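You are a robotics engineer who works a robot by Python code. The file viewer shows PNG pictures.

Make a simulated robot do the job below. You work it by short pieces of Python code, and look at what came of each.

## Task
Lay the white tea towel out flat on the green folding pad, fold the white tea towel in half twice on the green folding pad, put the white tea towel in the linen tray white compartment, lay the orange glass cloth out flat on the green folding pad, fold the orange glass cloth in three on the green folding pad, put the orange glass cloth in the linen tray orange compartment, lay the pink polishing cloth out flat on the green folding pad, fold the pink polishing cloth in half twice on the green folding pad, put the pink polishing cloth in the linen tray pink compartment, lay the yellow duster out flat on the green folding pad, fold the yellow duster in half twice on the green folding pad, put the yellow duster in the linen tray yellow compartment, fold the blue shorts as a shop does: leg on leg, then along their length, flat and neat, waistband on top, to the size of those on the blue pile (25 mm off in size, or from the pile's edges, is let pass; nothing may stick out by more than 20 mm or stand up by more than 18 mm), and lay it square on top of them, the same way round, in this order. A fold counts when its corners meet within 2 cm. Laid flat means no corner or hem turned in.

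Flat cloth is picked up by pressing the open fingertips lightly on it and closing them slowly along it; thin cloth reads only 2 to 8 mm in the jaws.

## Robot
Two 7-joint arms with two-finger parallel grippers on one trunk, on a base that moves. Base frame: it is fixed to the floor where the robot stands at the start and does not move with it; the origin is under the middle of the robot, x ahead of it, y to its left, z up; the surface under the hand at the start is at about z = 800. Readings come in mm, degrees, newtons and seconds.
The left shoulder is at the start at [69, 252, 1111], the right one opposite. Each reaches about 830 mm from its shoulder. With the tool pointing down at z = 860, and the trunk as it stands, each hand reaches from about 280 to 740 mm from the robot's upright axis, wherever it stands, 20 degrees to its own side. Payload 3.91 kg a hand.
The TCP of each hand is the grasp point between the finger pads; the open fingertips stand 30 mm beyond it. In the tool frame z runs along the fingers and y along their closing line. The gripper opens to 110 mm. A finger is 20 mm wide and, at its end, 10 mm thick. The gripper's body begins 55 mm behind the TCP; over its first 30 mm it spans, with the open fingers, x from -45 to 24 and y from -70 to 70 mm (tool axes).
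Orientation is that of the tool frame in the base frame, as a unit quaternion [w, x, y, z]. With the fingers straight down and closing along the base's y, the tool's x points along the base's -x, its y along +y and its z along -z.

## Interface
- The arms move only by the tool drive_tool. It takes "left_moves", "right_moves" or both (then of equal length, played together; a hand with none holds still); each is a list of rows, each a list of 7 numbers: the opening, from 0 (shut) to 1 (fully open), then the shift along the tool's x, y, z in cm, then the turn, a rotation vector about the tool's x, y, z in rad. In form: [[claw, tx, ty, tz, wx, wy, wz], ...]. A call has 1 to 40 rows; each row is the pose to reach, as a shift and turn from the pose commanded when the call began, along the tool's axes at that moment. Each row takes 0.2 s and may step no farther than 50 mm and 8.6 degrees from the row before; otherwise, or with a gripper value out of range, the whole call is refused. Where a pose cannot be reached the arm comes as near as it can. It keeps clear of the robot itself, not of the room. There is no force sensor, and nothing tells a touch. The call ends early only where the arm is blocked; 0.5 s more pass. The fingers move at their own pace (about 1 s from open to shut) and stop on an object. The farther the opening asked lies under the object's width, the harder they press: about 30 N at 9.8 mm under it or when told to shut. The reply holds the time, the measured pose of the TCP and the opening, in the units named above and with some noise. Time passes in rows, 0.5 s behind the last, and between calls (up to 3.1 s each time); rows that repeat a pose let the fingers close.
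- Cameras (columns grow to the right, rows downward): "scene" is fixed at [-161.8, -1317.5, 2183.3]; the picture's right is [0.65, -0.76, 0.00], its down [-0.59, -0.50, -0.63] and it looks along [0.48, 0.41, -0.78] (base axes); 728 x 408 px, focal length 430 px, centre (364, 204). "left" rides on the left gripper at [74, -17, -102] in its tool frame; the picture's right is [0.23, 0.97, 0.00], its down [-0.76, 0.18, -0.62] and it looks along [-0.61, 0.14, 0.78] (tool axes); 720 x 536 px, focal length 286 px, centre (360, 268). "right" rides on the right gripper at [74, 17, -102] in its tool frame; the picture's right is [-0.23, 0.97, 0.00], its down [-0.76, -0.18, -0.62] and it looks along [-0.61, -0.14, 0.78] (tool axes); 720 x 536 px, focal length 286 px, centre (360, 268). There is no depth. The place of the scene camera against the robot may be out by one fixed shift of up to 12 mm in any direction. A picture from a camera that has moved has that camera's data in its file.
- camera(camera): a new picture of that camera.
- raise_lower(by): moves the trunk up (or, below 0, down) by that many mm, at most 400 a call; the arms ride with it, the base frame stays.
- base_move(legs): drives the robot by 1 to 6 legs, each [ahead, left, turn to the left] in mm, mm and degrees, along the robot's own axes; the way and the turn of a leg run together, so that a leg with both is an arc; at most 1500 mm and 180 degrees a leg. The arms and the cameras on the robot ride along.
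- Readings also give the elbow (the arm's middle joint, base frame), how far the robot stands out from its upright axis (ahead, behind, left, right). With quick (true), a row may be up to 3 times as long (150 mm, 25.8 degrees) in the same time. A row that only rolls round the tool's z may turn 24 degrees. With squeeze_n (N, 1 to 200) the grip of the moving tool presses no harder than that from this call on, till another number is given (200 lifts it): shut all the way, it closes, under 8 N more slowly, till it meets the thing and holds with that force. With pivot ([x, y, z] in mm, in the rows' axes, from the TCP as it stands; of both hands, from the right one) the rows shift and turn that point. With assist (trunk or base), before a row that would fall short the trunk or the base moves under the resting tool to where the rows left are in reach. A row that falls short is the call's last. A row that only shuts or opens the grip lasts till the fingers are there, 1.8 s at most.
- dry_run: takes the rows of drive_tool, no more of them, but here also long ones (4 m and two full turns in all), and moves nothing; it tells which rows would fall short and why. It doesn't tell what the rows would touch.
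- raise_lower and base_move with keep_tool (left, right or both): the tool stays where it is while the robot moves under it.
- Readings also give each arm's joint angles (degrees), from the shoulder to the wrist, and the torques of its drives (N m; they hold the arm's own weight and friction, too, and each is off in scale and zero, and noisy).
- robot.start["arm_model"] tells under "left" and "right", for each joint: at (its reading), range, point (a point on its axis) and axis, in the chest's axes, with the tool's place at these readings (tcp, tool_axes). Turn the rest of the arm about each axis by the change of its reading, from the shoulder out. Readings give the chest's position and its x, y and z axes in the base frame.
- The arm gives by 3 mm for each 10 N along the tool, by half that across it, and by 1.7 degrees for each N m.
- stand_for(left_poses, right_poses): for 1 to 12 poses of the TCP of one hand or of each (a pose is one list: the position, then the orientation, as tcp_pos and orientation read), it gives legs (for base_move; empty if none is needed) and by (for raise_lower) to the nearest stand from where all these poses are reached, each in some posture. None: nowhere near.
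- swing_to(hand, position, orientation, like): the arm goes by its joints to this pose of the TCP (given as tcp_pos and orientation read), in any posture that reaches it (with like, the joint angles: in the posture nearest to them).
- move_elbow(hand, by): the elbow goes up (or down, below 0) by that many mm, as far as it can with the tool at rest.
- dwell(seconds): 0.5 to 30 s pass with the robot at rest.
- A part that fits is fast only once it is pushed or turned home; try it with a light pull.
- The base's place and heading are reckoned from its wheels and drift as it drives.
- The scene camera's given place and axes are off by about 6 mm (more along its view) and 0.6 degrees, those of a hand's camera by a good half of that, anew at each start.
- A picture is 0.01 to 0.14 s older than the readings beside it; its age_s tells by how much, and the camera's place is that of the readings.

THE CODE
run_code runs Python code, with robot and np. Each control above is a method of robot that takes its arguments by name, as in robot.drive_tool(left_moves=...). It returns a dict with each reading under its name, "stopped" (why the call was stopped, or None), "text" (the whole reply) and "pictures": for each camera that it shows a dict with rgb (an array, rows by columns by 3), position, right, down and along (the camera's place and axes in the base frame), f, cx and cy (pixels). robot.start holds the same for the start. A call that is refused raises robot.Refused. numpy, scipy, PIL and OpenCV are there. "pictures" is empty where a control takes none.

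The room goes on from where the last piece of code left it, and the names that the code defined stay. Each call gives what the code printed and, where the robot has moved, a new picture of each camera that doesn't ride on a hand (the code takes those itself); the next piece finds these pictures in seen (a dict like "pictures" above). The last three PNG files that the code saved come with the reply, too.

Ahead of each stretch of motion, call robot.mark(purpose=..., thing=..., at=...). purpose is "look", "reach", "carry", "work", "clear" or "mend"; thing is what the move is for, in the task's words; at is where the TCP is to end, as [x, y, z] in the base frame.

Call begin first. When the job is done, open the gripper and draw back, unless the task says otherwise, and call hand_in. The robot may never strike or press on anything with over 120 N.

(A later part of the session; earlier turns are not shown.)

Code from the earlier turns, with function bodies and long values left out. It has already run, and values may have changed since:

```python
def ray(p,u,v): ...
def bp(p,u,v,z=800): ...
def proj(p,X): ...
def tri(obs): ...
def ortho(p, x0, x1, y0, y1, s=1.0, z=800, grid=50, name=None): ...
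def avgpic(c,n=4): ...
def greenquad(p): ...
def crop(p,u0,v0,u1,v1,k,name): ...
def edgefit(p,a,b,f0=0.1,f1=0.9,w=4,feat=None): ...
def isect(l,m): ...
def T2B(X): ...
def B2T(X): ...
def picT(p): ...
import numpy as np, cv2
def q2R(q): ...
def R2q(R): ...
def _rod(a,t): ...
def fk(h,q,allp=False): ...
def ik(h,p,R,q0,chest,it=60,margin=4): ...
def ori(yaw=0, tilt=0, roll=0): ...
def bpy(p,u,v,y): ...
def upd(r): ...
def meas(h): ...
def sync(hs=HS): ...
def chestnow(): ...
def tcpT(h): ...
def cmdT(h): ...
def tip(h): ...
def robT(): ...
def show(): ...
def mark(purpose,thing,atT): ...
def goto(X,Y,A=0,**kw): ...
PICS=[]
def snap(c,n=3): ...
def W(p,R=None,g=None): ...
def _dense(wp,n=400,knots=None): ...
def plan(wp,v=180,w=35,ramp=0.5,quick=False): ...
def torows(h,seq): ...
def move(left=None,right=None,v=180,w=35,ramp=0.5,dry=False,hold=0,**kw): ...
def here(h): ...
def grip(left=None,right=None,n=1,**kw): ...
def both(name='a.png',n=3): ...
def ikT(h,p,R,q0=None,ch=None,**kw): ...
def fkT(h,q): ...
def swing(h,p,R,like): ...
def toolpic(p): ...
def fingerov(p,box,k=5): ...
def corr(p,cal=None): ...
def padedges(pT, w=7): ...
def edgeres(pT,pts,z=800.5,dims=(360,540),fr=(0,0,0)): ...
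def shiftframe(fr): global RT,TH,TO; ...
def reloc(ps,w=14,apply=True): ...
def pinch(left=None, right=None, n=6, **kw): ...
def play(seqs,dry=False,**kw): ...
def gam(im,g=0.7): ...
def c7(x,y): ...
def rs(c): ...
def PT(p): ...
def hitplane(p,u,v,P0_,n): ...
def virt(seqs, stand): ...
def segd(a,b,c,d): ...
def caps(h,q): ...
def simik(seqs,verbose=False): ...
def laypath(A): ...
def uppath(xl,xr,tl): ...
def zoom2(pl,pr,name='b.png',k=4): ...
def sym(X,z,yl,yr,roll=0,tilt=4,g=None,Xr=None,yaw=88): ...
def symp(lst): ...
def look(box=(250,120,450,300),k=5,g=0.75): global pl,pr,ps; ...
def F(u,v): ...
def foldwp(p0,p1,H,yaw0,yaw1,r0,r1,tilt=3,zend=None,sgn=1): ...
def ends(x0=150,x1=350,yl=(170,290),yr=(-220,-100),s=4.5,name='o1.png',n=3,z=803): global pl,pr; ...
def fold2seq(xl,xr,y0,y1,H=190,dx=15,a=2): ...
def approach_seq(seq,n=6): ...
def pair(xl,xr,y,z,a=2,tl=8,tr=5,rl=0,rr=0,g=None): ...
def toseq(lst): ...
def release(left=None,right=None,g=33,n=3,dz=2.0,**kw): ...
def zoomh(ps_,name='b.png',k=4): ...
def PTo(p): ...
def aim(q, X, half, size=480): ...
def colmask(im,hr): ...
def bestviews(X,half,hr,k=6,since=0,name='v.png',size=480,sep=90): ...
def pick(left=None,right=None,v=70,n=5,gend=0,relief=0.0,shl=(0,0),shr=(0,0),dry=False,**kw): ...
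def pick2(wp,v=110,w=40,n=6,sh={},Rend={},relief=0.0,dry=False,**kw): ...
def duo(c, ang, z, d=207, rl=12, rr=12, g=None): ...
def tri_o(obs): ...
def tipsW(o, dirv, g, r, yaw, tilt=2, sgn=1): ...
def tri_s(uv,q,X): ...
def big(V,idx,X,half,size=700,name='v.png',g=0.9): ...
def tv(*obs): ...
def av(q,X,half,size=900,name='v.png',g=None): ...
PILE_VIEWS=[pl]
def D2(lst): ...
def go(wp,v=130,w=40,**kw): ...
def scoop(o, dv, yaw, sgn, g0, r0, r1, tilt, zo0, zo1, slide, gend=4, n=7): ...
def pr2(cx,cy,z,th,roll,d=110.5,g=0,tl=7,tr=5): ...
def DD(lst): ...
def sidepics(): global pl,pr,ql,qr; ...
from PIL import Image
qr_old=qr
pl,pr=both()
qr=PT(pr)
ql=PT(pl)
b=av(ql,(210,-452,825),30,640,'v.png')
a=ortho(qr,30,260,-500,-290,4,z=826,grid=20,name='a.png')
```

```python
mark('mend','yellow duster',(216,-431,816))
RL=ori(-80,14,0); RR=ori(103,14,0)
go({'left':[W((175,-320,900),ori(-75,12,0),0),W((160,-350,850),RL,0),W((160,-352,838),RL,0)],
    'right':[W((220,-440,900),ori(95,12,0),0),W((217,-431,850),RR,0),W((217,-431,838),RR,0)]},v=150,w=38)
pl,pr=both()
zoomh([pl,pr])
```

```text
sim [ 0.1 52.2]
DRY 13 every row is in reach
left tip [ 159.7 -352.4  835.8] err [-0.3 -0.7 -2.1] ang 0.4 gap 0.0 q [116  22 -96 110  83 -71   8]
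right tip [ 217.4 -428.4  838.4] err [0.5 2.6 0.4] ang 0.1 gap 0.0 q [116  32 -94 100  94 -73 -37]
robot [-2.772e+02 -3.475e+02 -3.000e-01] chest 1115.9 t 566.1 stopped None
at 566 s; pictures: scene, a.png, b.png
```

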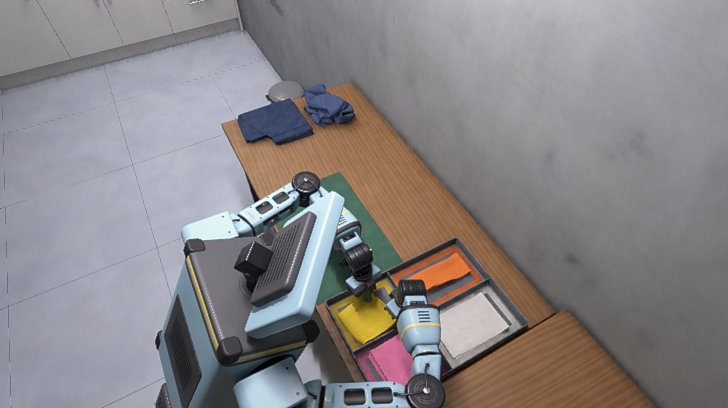

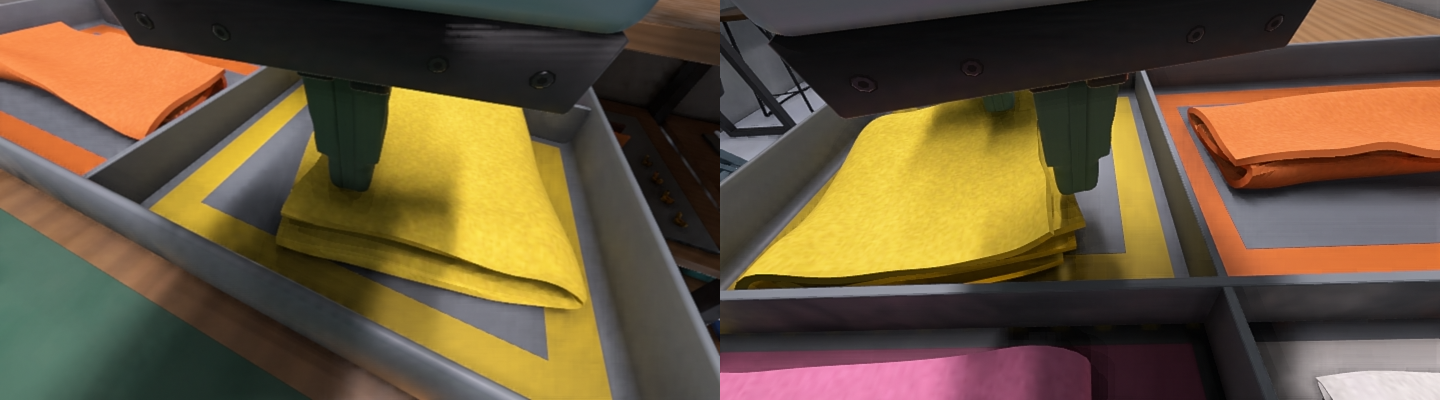

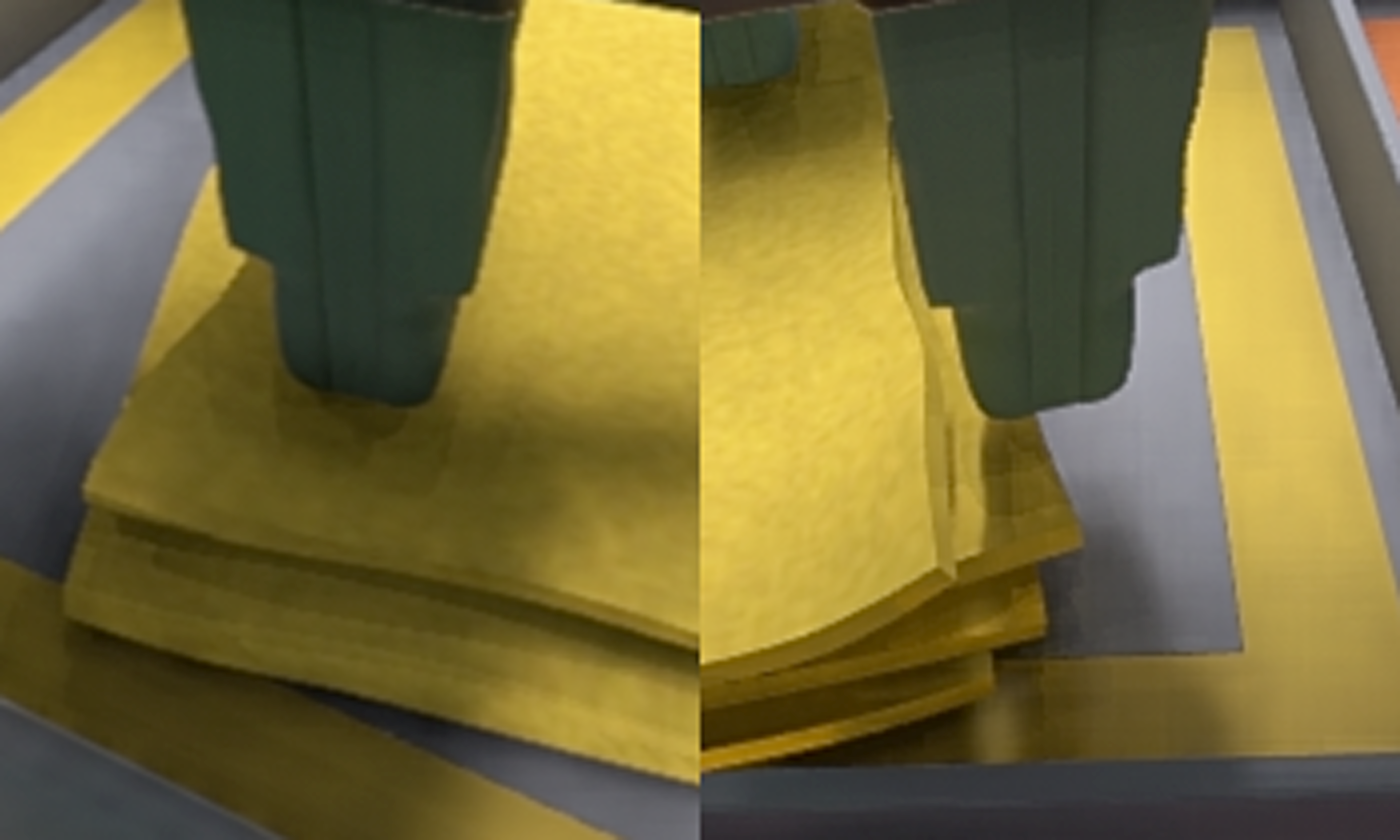

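```python
go({'left':[W((160,-353,830),RL,0),W((160,-353,825.5),RL,0),W((159,-342,825.5),RL,0)],
    'right':[W((216,-432,817),RR,0),W((216,-432,816),RR,0),W((216,-432,816),RR,0)]},v=30,w=38)
pl,pr=both()
zoomh([pl,pr])
```

```text
sim [ 0.3 52.2]
DRY 9 every row is in reach
left tip [ 157.8 -342.6  823.7] err [-1.2 -0.9 -1.7] ang 0.5 gap 0.0 q [116  24 -98 111  82 -69   8]
right tip [ 216.3 -430.7  816.9] err [0.3 1.3 0.9] ang 0.2 gap 0.0 q [113  32 -95  99  92 -72 -38]
robot [-2.772e+02 -3.475e+02 -3.000e-01] chest 1116.4 t 568.3 stopped None
at 568 s; pictures: scene, a.png, b.png
```

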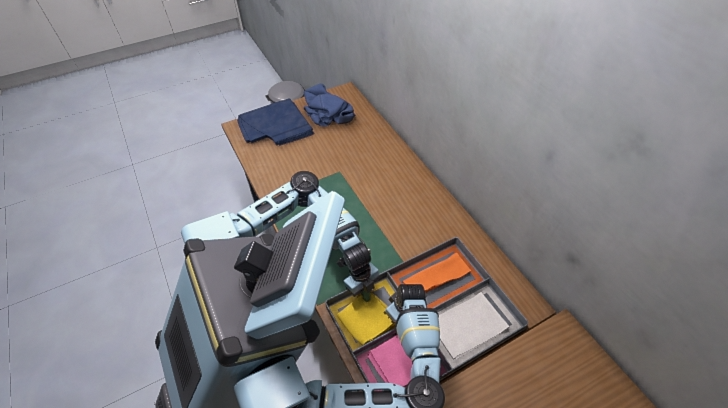

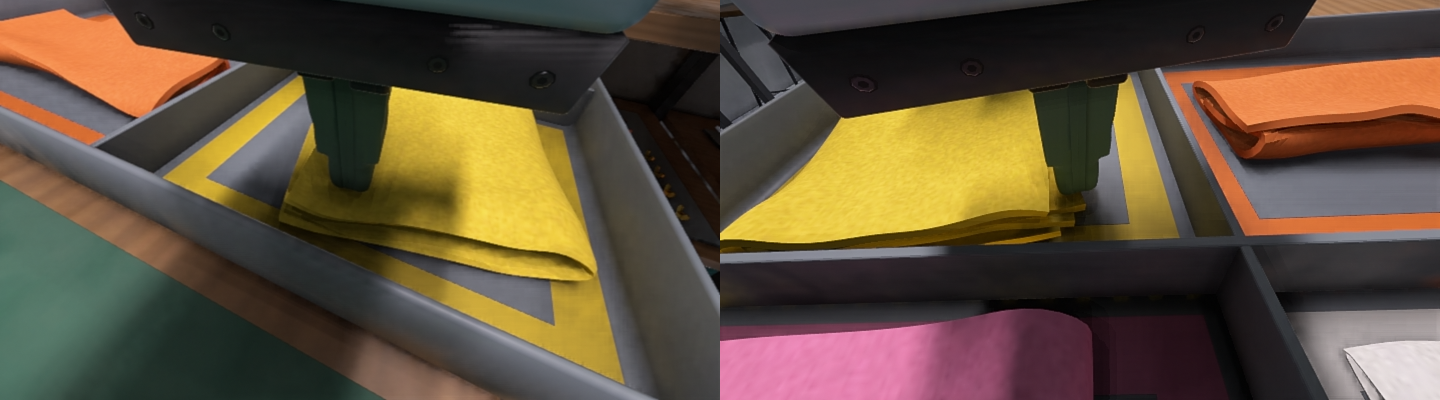

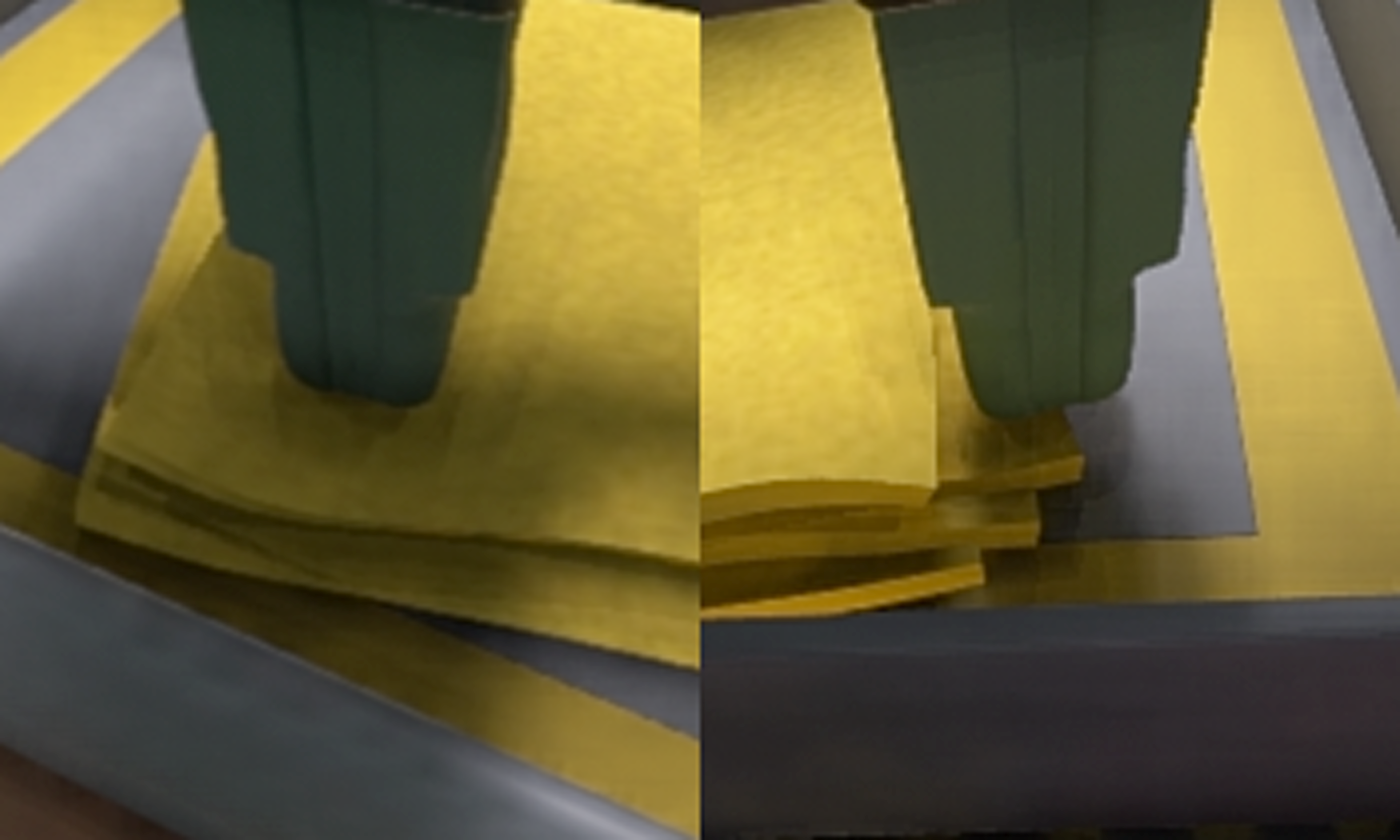

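```python
qr0=PT(pr)
mark('clear','yellow duster',(230,-470,1010))
go({'left':[W((159,-341,840),RL,0),W((165,-335,880),RL,5),W((200,-290,950),ori(-65,9,0),20),W((230,-200,1010),ori(-30,8,0),40)],
    'right':[W((216,-432,820),RR,0),W((218,-432,860),RR,0),W((215,-455,950),ori(78,8,0),20),W((230,-470,1010),ori(40,8,0),40)]},v=150,w=38)
pl,pr=both()
qr=PT(pr); ql=PT(pl)
a=ortho(qr,170,250,-490,-410,8,z=828,grid=10)
b=ortho(ql,170,250,-490,-410,8,z=828,grid=10)
Image.fromarray(np.hstack([a,b])).save('b.png')
```

```text
sim [ 0.3 63.1]
DRY 13 every row is in reach
left tip [ 228.5 -201.4 1009.3] err [-1.5 -1.4 -0.7] ang 0.2 gap 39.5 q [136  38 -90 105 100 -90  38]
right tip [ 228.4 -469.6 1010.8] err [-1.6  0.4  0.8] ang 0.0 gap 39.6 q [137  34 -92 102 102 -88  28]
robot [-2.772e+02 -3.476e+02 -3.000e-01] chest 1114.0 t 571.3 stopped None
at 571 s; pictures: scene, a.png, b.png
```

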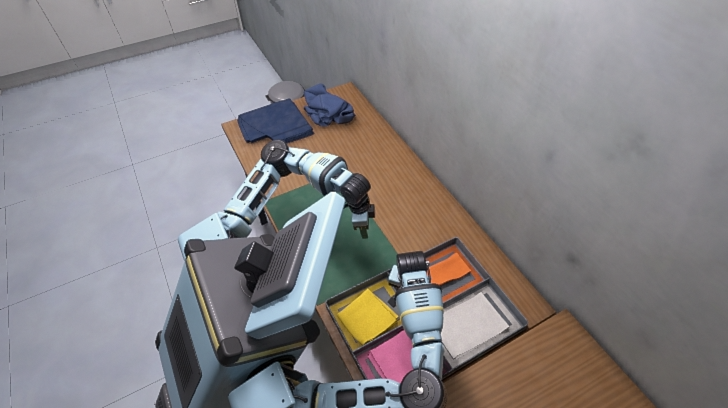

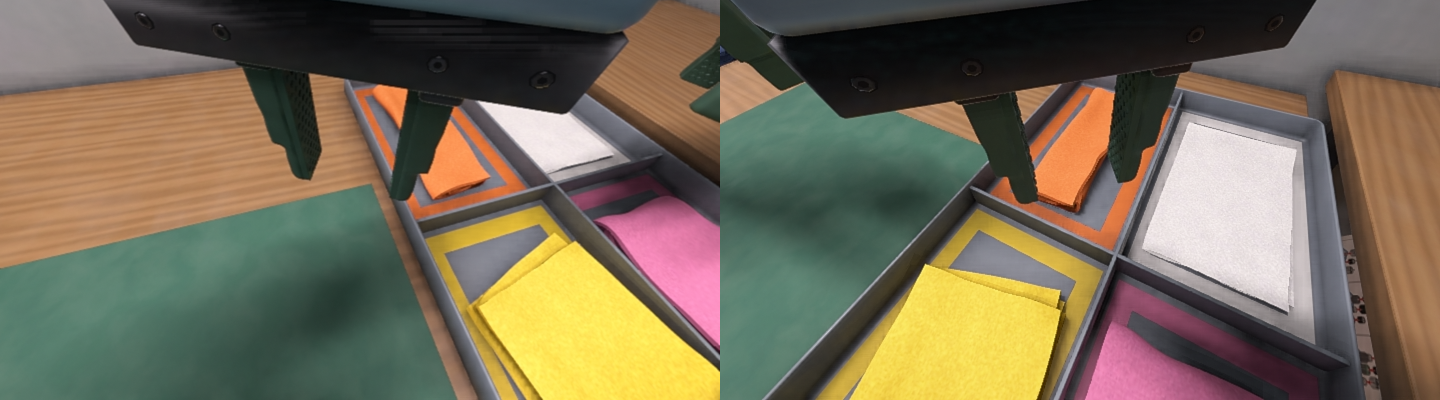

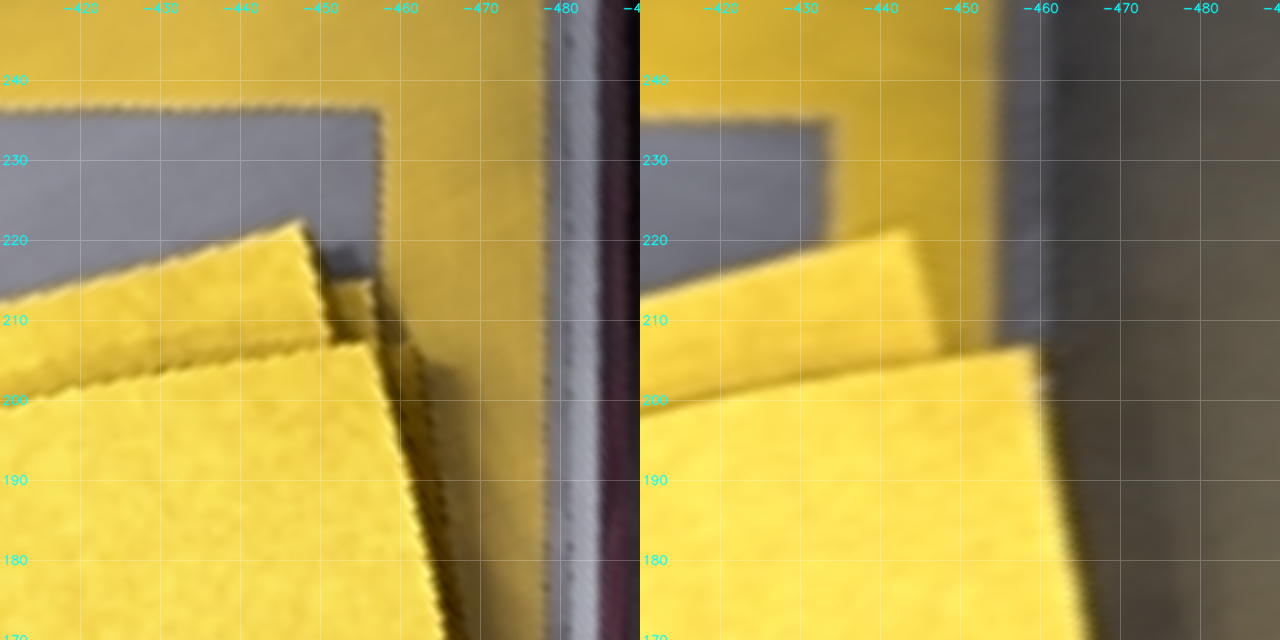

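```python
mark('reach','blue shorts',(315,690,1010))
goto(-190,545,0)
show()
pl,pr=both()
s=snap('scene',3)
look((200,60,400,260),5)
Image.fromarray(gam(pl['rgb'][::-1,::-1],0.6)).resize((1440,1072),Image.BICUBIC).save('a.png')
Image.fromarray(gam(pr['rgb'][::-1,::-1],0.6)).resize((1440,1072),Image.BICUBIC).save('b.png')
```

```text
left tip [ 308.9  710.3 1009.7] err [0. 0. 0.] ang 0.0 gap 39.5 q [136  38 -90 105 100 -90  38]
right tip [ 311.7  442.8 1011.4] err [0. 0. 0.] ang 0.0 gap 39.6 q [137  34 -92 102 102 -88  28]
robot [-1.998e+02  5.620e+02  2.000e-01] chest 1112.9 t 579.4 stopped None
at 579 s; pictures: scene, a.png, b.png
```

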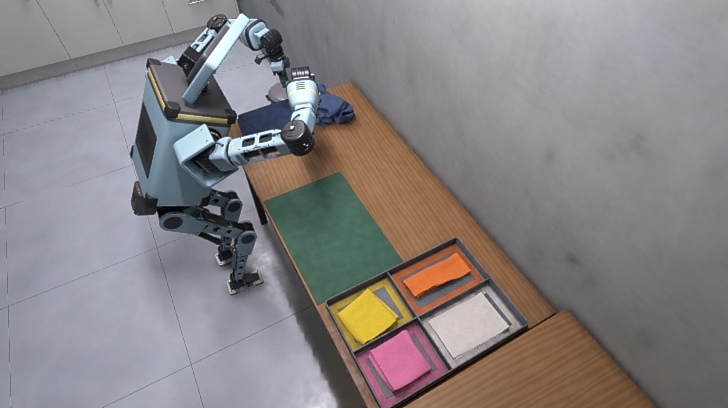

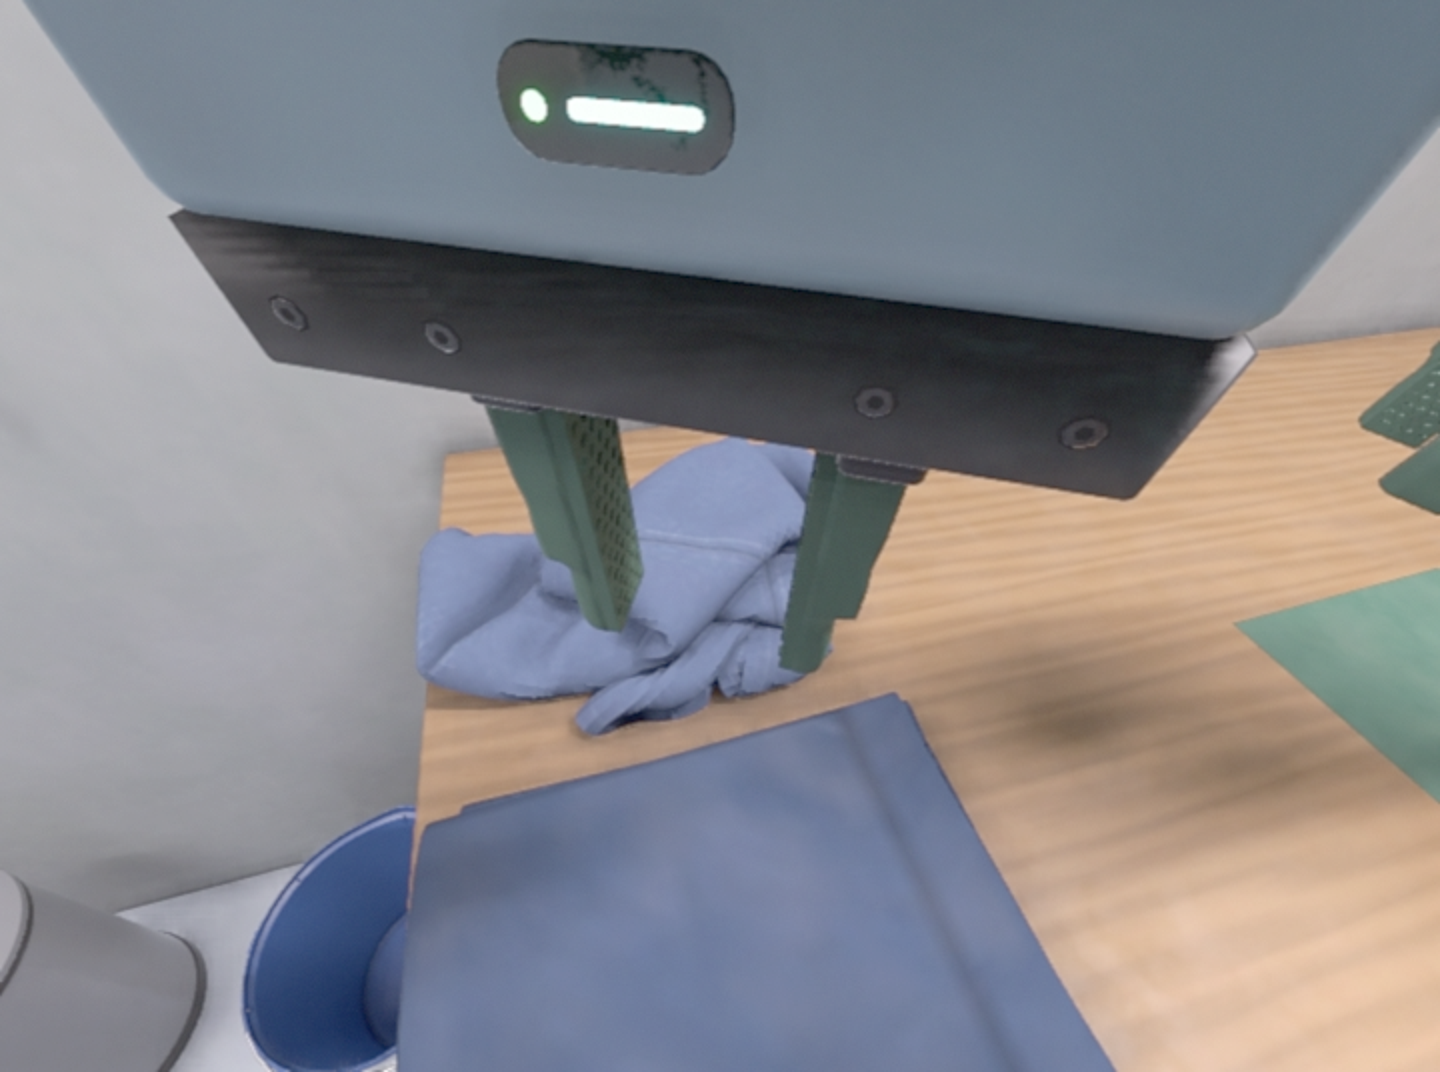

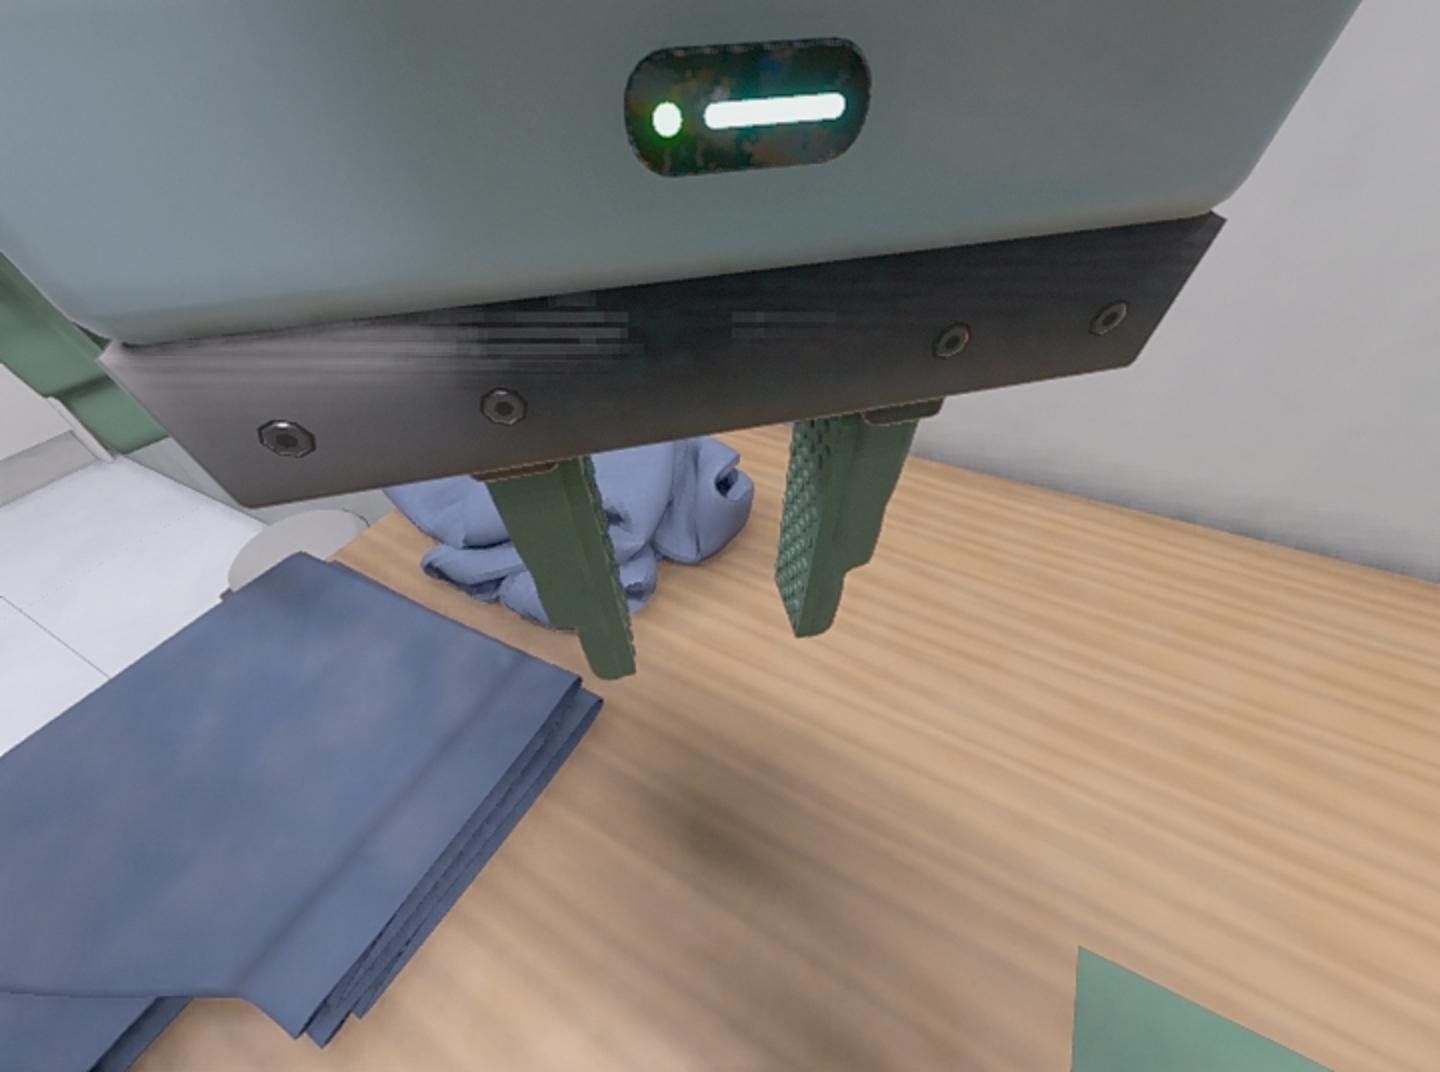

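```python
print(reloc([pl,pr],apply=False))
qr=PT(pr); ql=PT(pl)
def G(q,g=0.6):
    q=dict(q); q['rgb']=gam(q['rgb'],g); return q
a=ortho(G(qr),100,450,150,600,2,z=800,grid=50)
b=ortho(G(ql),100,450,150,600,2,z=800,grid=50)
Image.fromarray(np.hstack([a,b])).save('b.png')
```

```text
reloc [-1.22 11.01 -0.21] [[10, 12, 0, 0], [3, 2, 0, 0]] res 0.63
None
at 579 s; pictures: b.png
```

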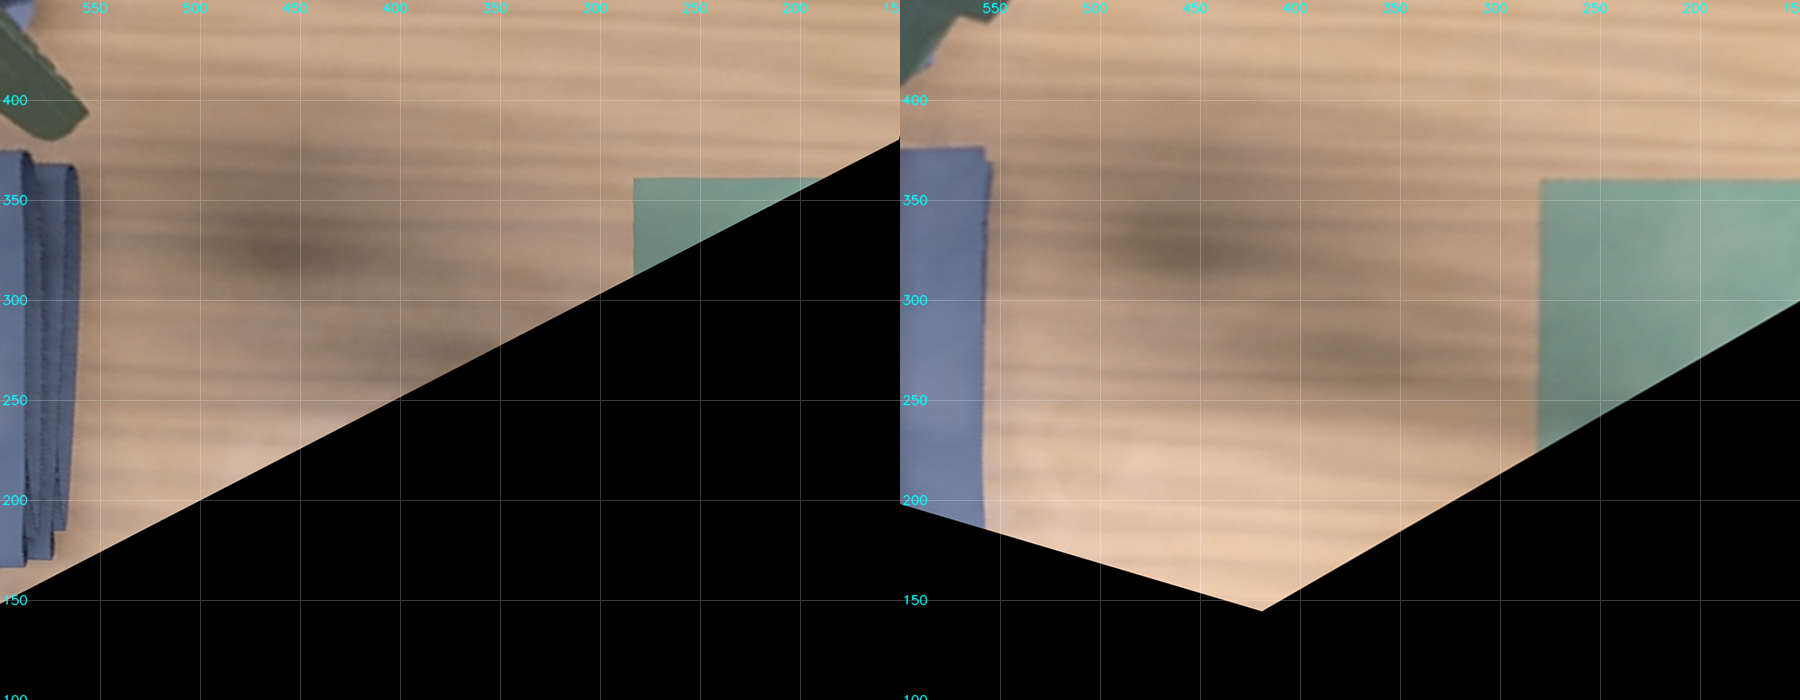

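```python
reloc([pl,pr])
qr=PT(pr); ql=PT(pl); PV1=(ql,qr)
print(robT(), ql['position'], qr['position'])
a=ortho(G(qr),30,400,520,860,2.5,z=825,grid=20)
b=ortho(G(ql),30,400,520,860,2.5,z=825,grid=20)
Image.fromarray(np.hstack([a,b])).save('b.png')
a=av(G(qr),(355,560,815),40,700,'v.png'); 
a=av(G(qr),(170,570,815),50,700,'a.png')
```

```text
reloc [-1.22 11.01 -0.21] [[10, 12, 0, 0], [3, 2, 0, 0]] res 0.63
[-2.00565580e+02  5.50260343e+02  4.26420776e-01] [ 218.73349128  728.97130798 1130.54290771] [ 232.13146725  383.84348405 1132.56824734]
at 579 s; pictures: b.png, v.png, a.png
```

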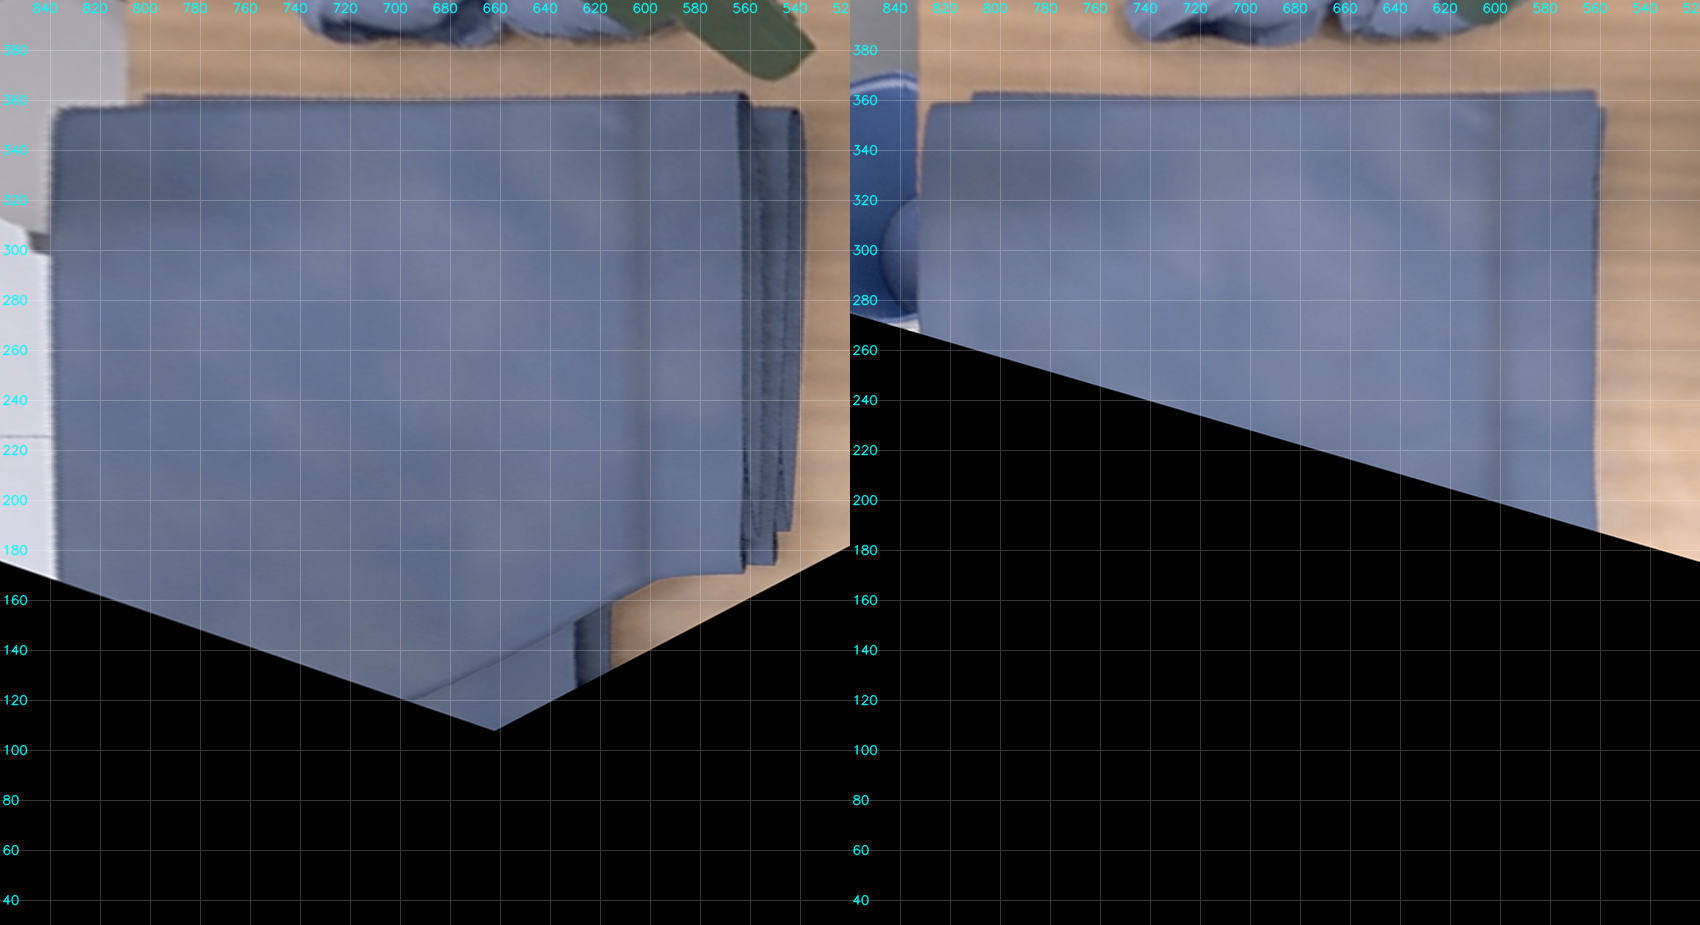

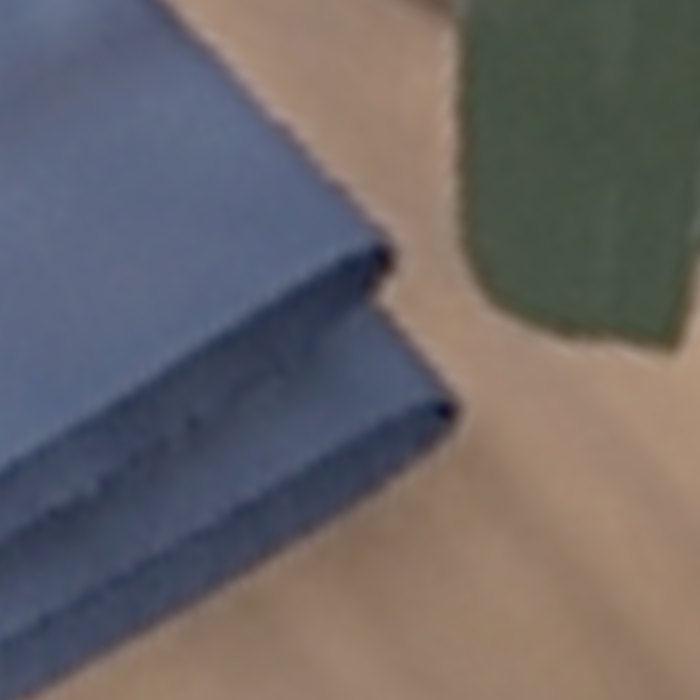

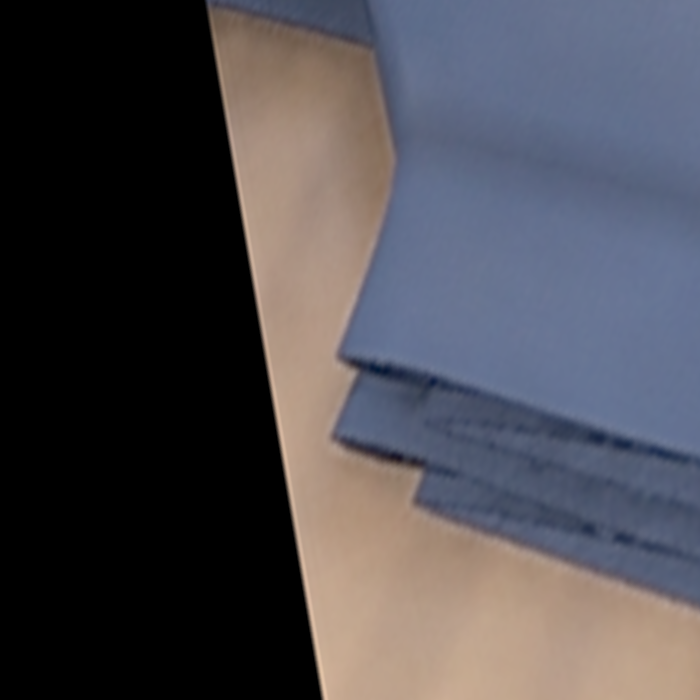

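```python
mark('reach','blue shorts',(470,720,1000))
sync(['left','right'])
go({'left':[W((455,735,1005),ori(-20,12,0),75)],
    'right':[W((455,470,985),ori(65,10,0),75)]},v=160,w=38)
pl,pr=both()
qr=PT(pr); ql=PT(pl); print(ql['position'],qr['position'])
av(G(ql,0.55),(490,690,850),200,1100,'a.png'); av(G(qr,0.55),(490,660,850),170,1100,'b.png')
```

```text
sim [  0.2 133.2]
DRY 8 every row is in reach
left tip [ 455.2  735.5 1005.3] err [0.3 0.5 0.4] ang 0.3 gap 75.3 q [132  28 -90  70  94 -88  22]
right tip [453.4 468.4 985.1] err [-1.7 -1.4  0.2] ang 0.4 gap 74.8 q [129  14 -90  58 100 -88 -21]
robot [-2.006e+02  5.503e+02  4.000e-01] chest 1112.9 t 582.3 stopped None
[ 354.20882642  751.60737418 1119.66217041] [ 398.84243798  388.45728098 1103.0591604 ]
at 582 s; pictures: scene, a.png, b.png
```

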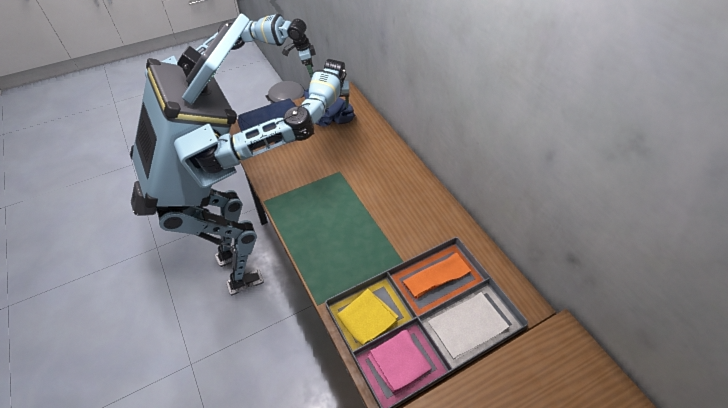

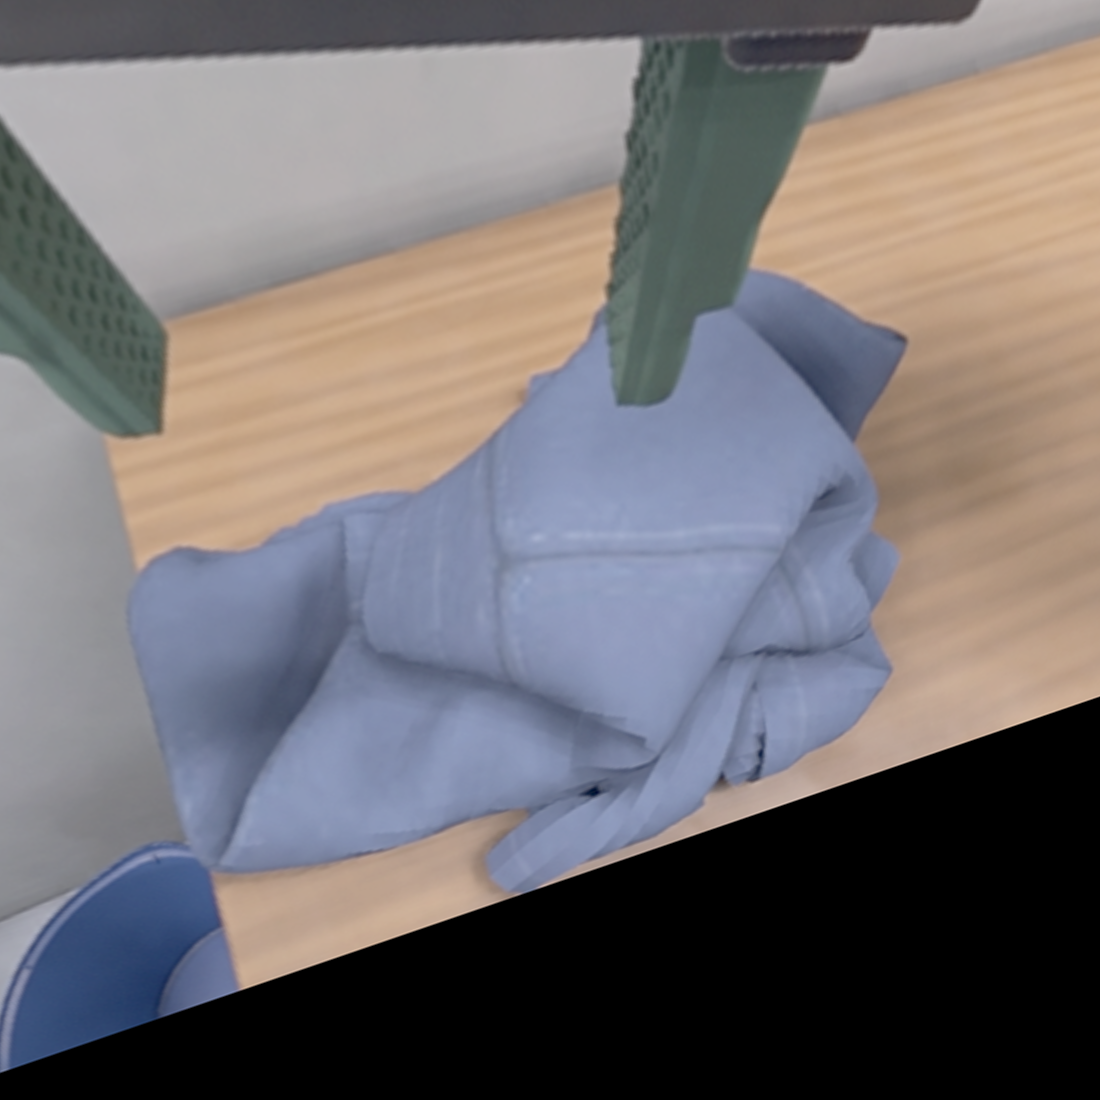

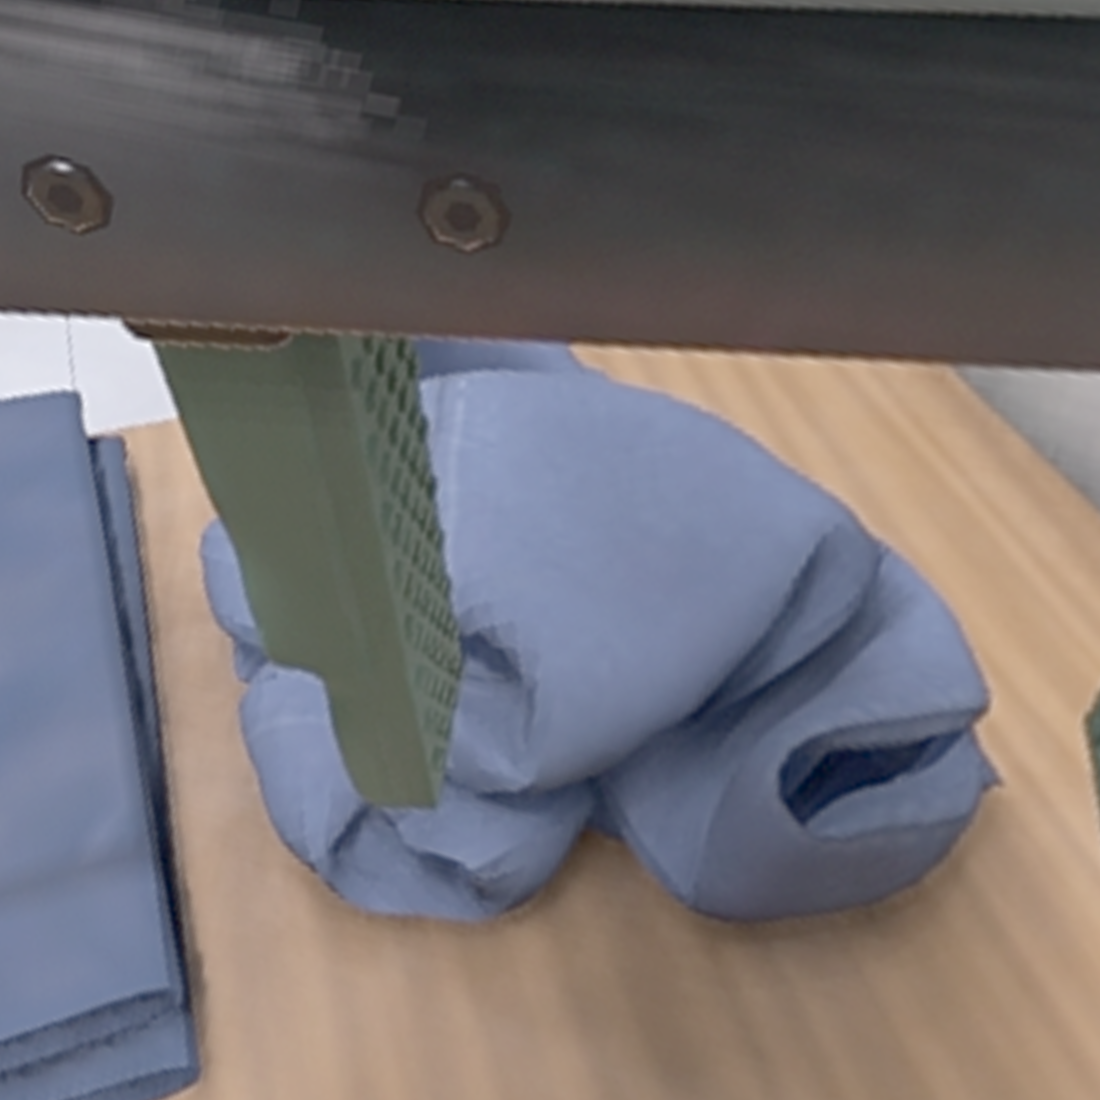

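```python
import cv2
def enh(a,clip=4.0,t=4,sh=1.0):
    a=np.asarray(a).astype(np.uint8)
    lab=cv2.cvtColor(a,cv2.COLOR_RGB2LAB)
    L=lab[...,0]
    L=cv2.createCLAHE(clipLimit=clip,tileGridSize=(t,t)).apply(L)
    if sh>0:
        b=cv2.GaussianBlur(L.astype(np.float32),(0,0),8)
        L=np.clip(L+sh*(L-b),0,255).astype(np.uint8)
    lab[...,0]=L
    return cv2.cvtColor(lab,cv2.COLOR_LAB2RGB)
def ev(q,X,half,size=1100,name='a.png',clip=3.0,sh=0.8):
    r=av(G(q,0.6),X,half,size,name)
    a=np.asarray(Image.open(name).convert('RGB'))
    Image.fromarray(enh(a,clip,4,sh)).save(name)
    return r
pl=snap('left',16); ql=PT(pl)
pr=snap('right',16); qr=PT(pr)
VL=ev(ql,(470,690,850),150,1200,'a.png'); VR=ev(qr,(490,640,850),130,1200,'b.png')
V0=ev(PTo(PILE_VIEWS[0]),(480,690,850),170,1200,'v.png')
print(type(VL), VL.keys() if isinstance(VL,dict) else None)
```

```text
<class 'dict'> dict_keys(['position', 'right', 'down', 'along', 'f', 'cx', 'cy', 'rgb'])
at 582 s; pictures: a.png, b.png, v.png
```

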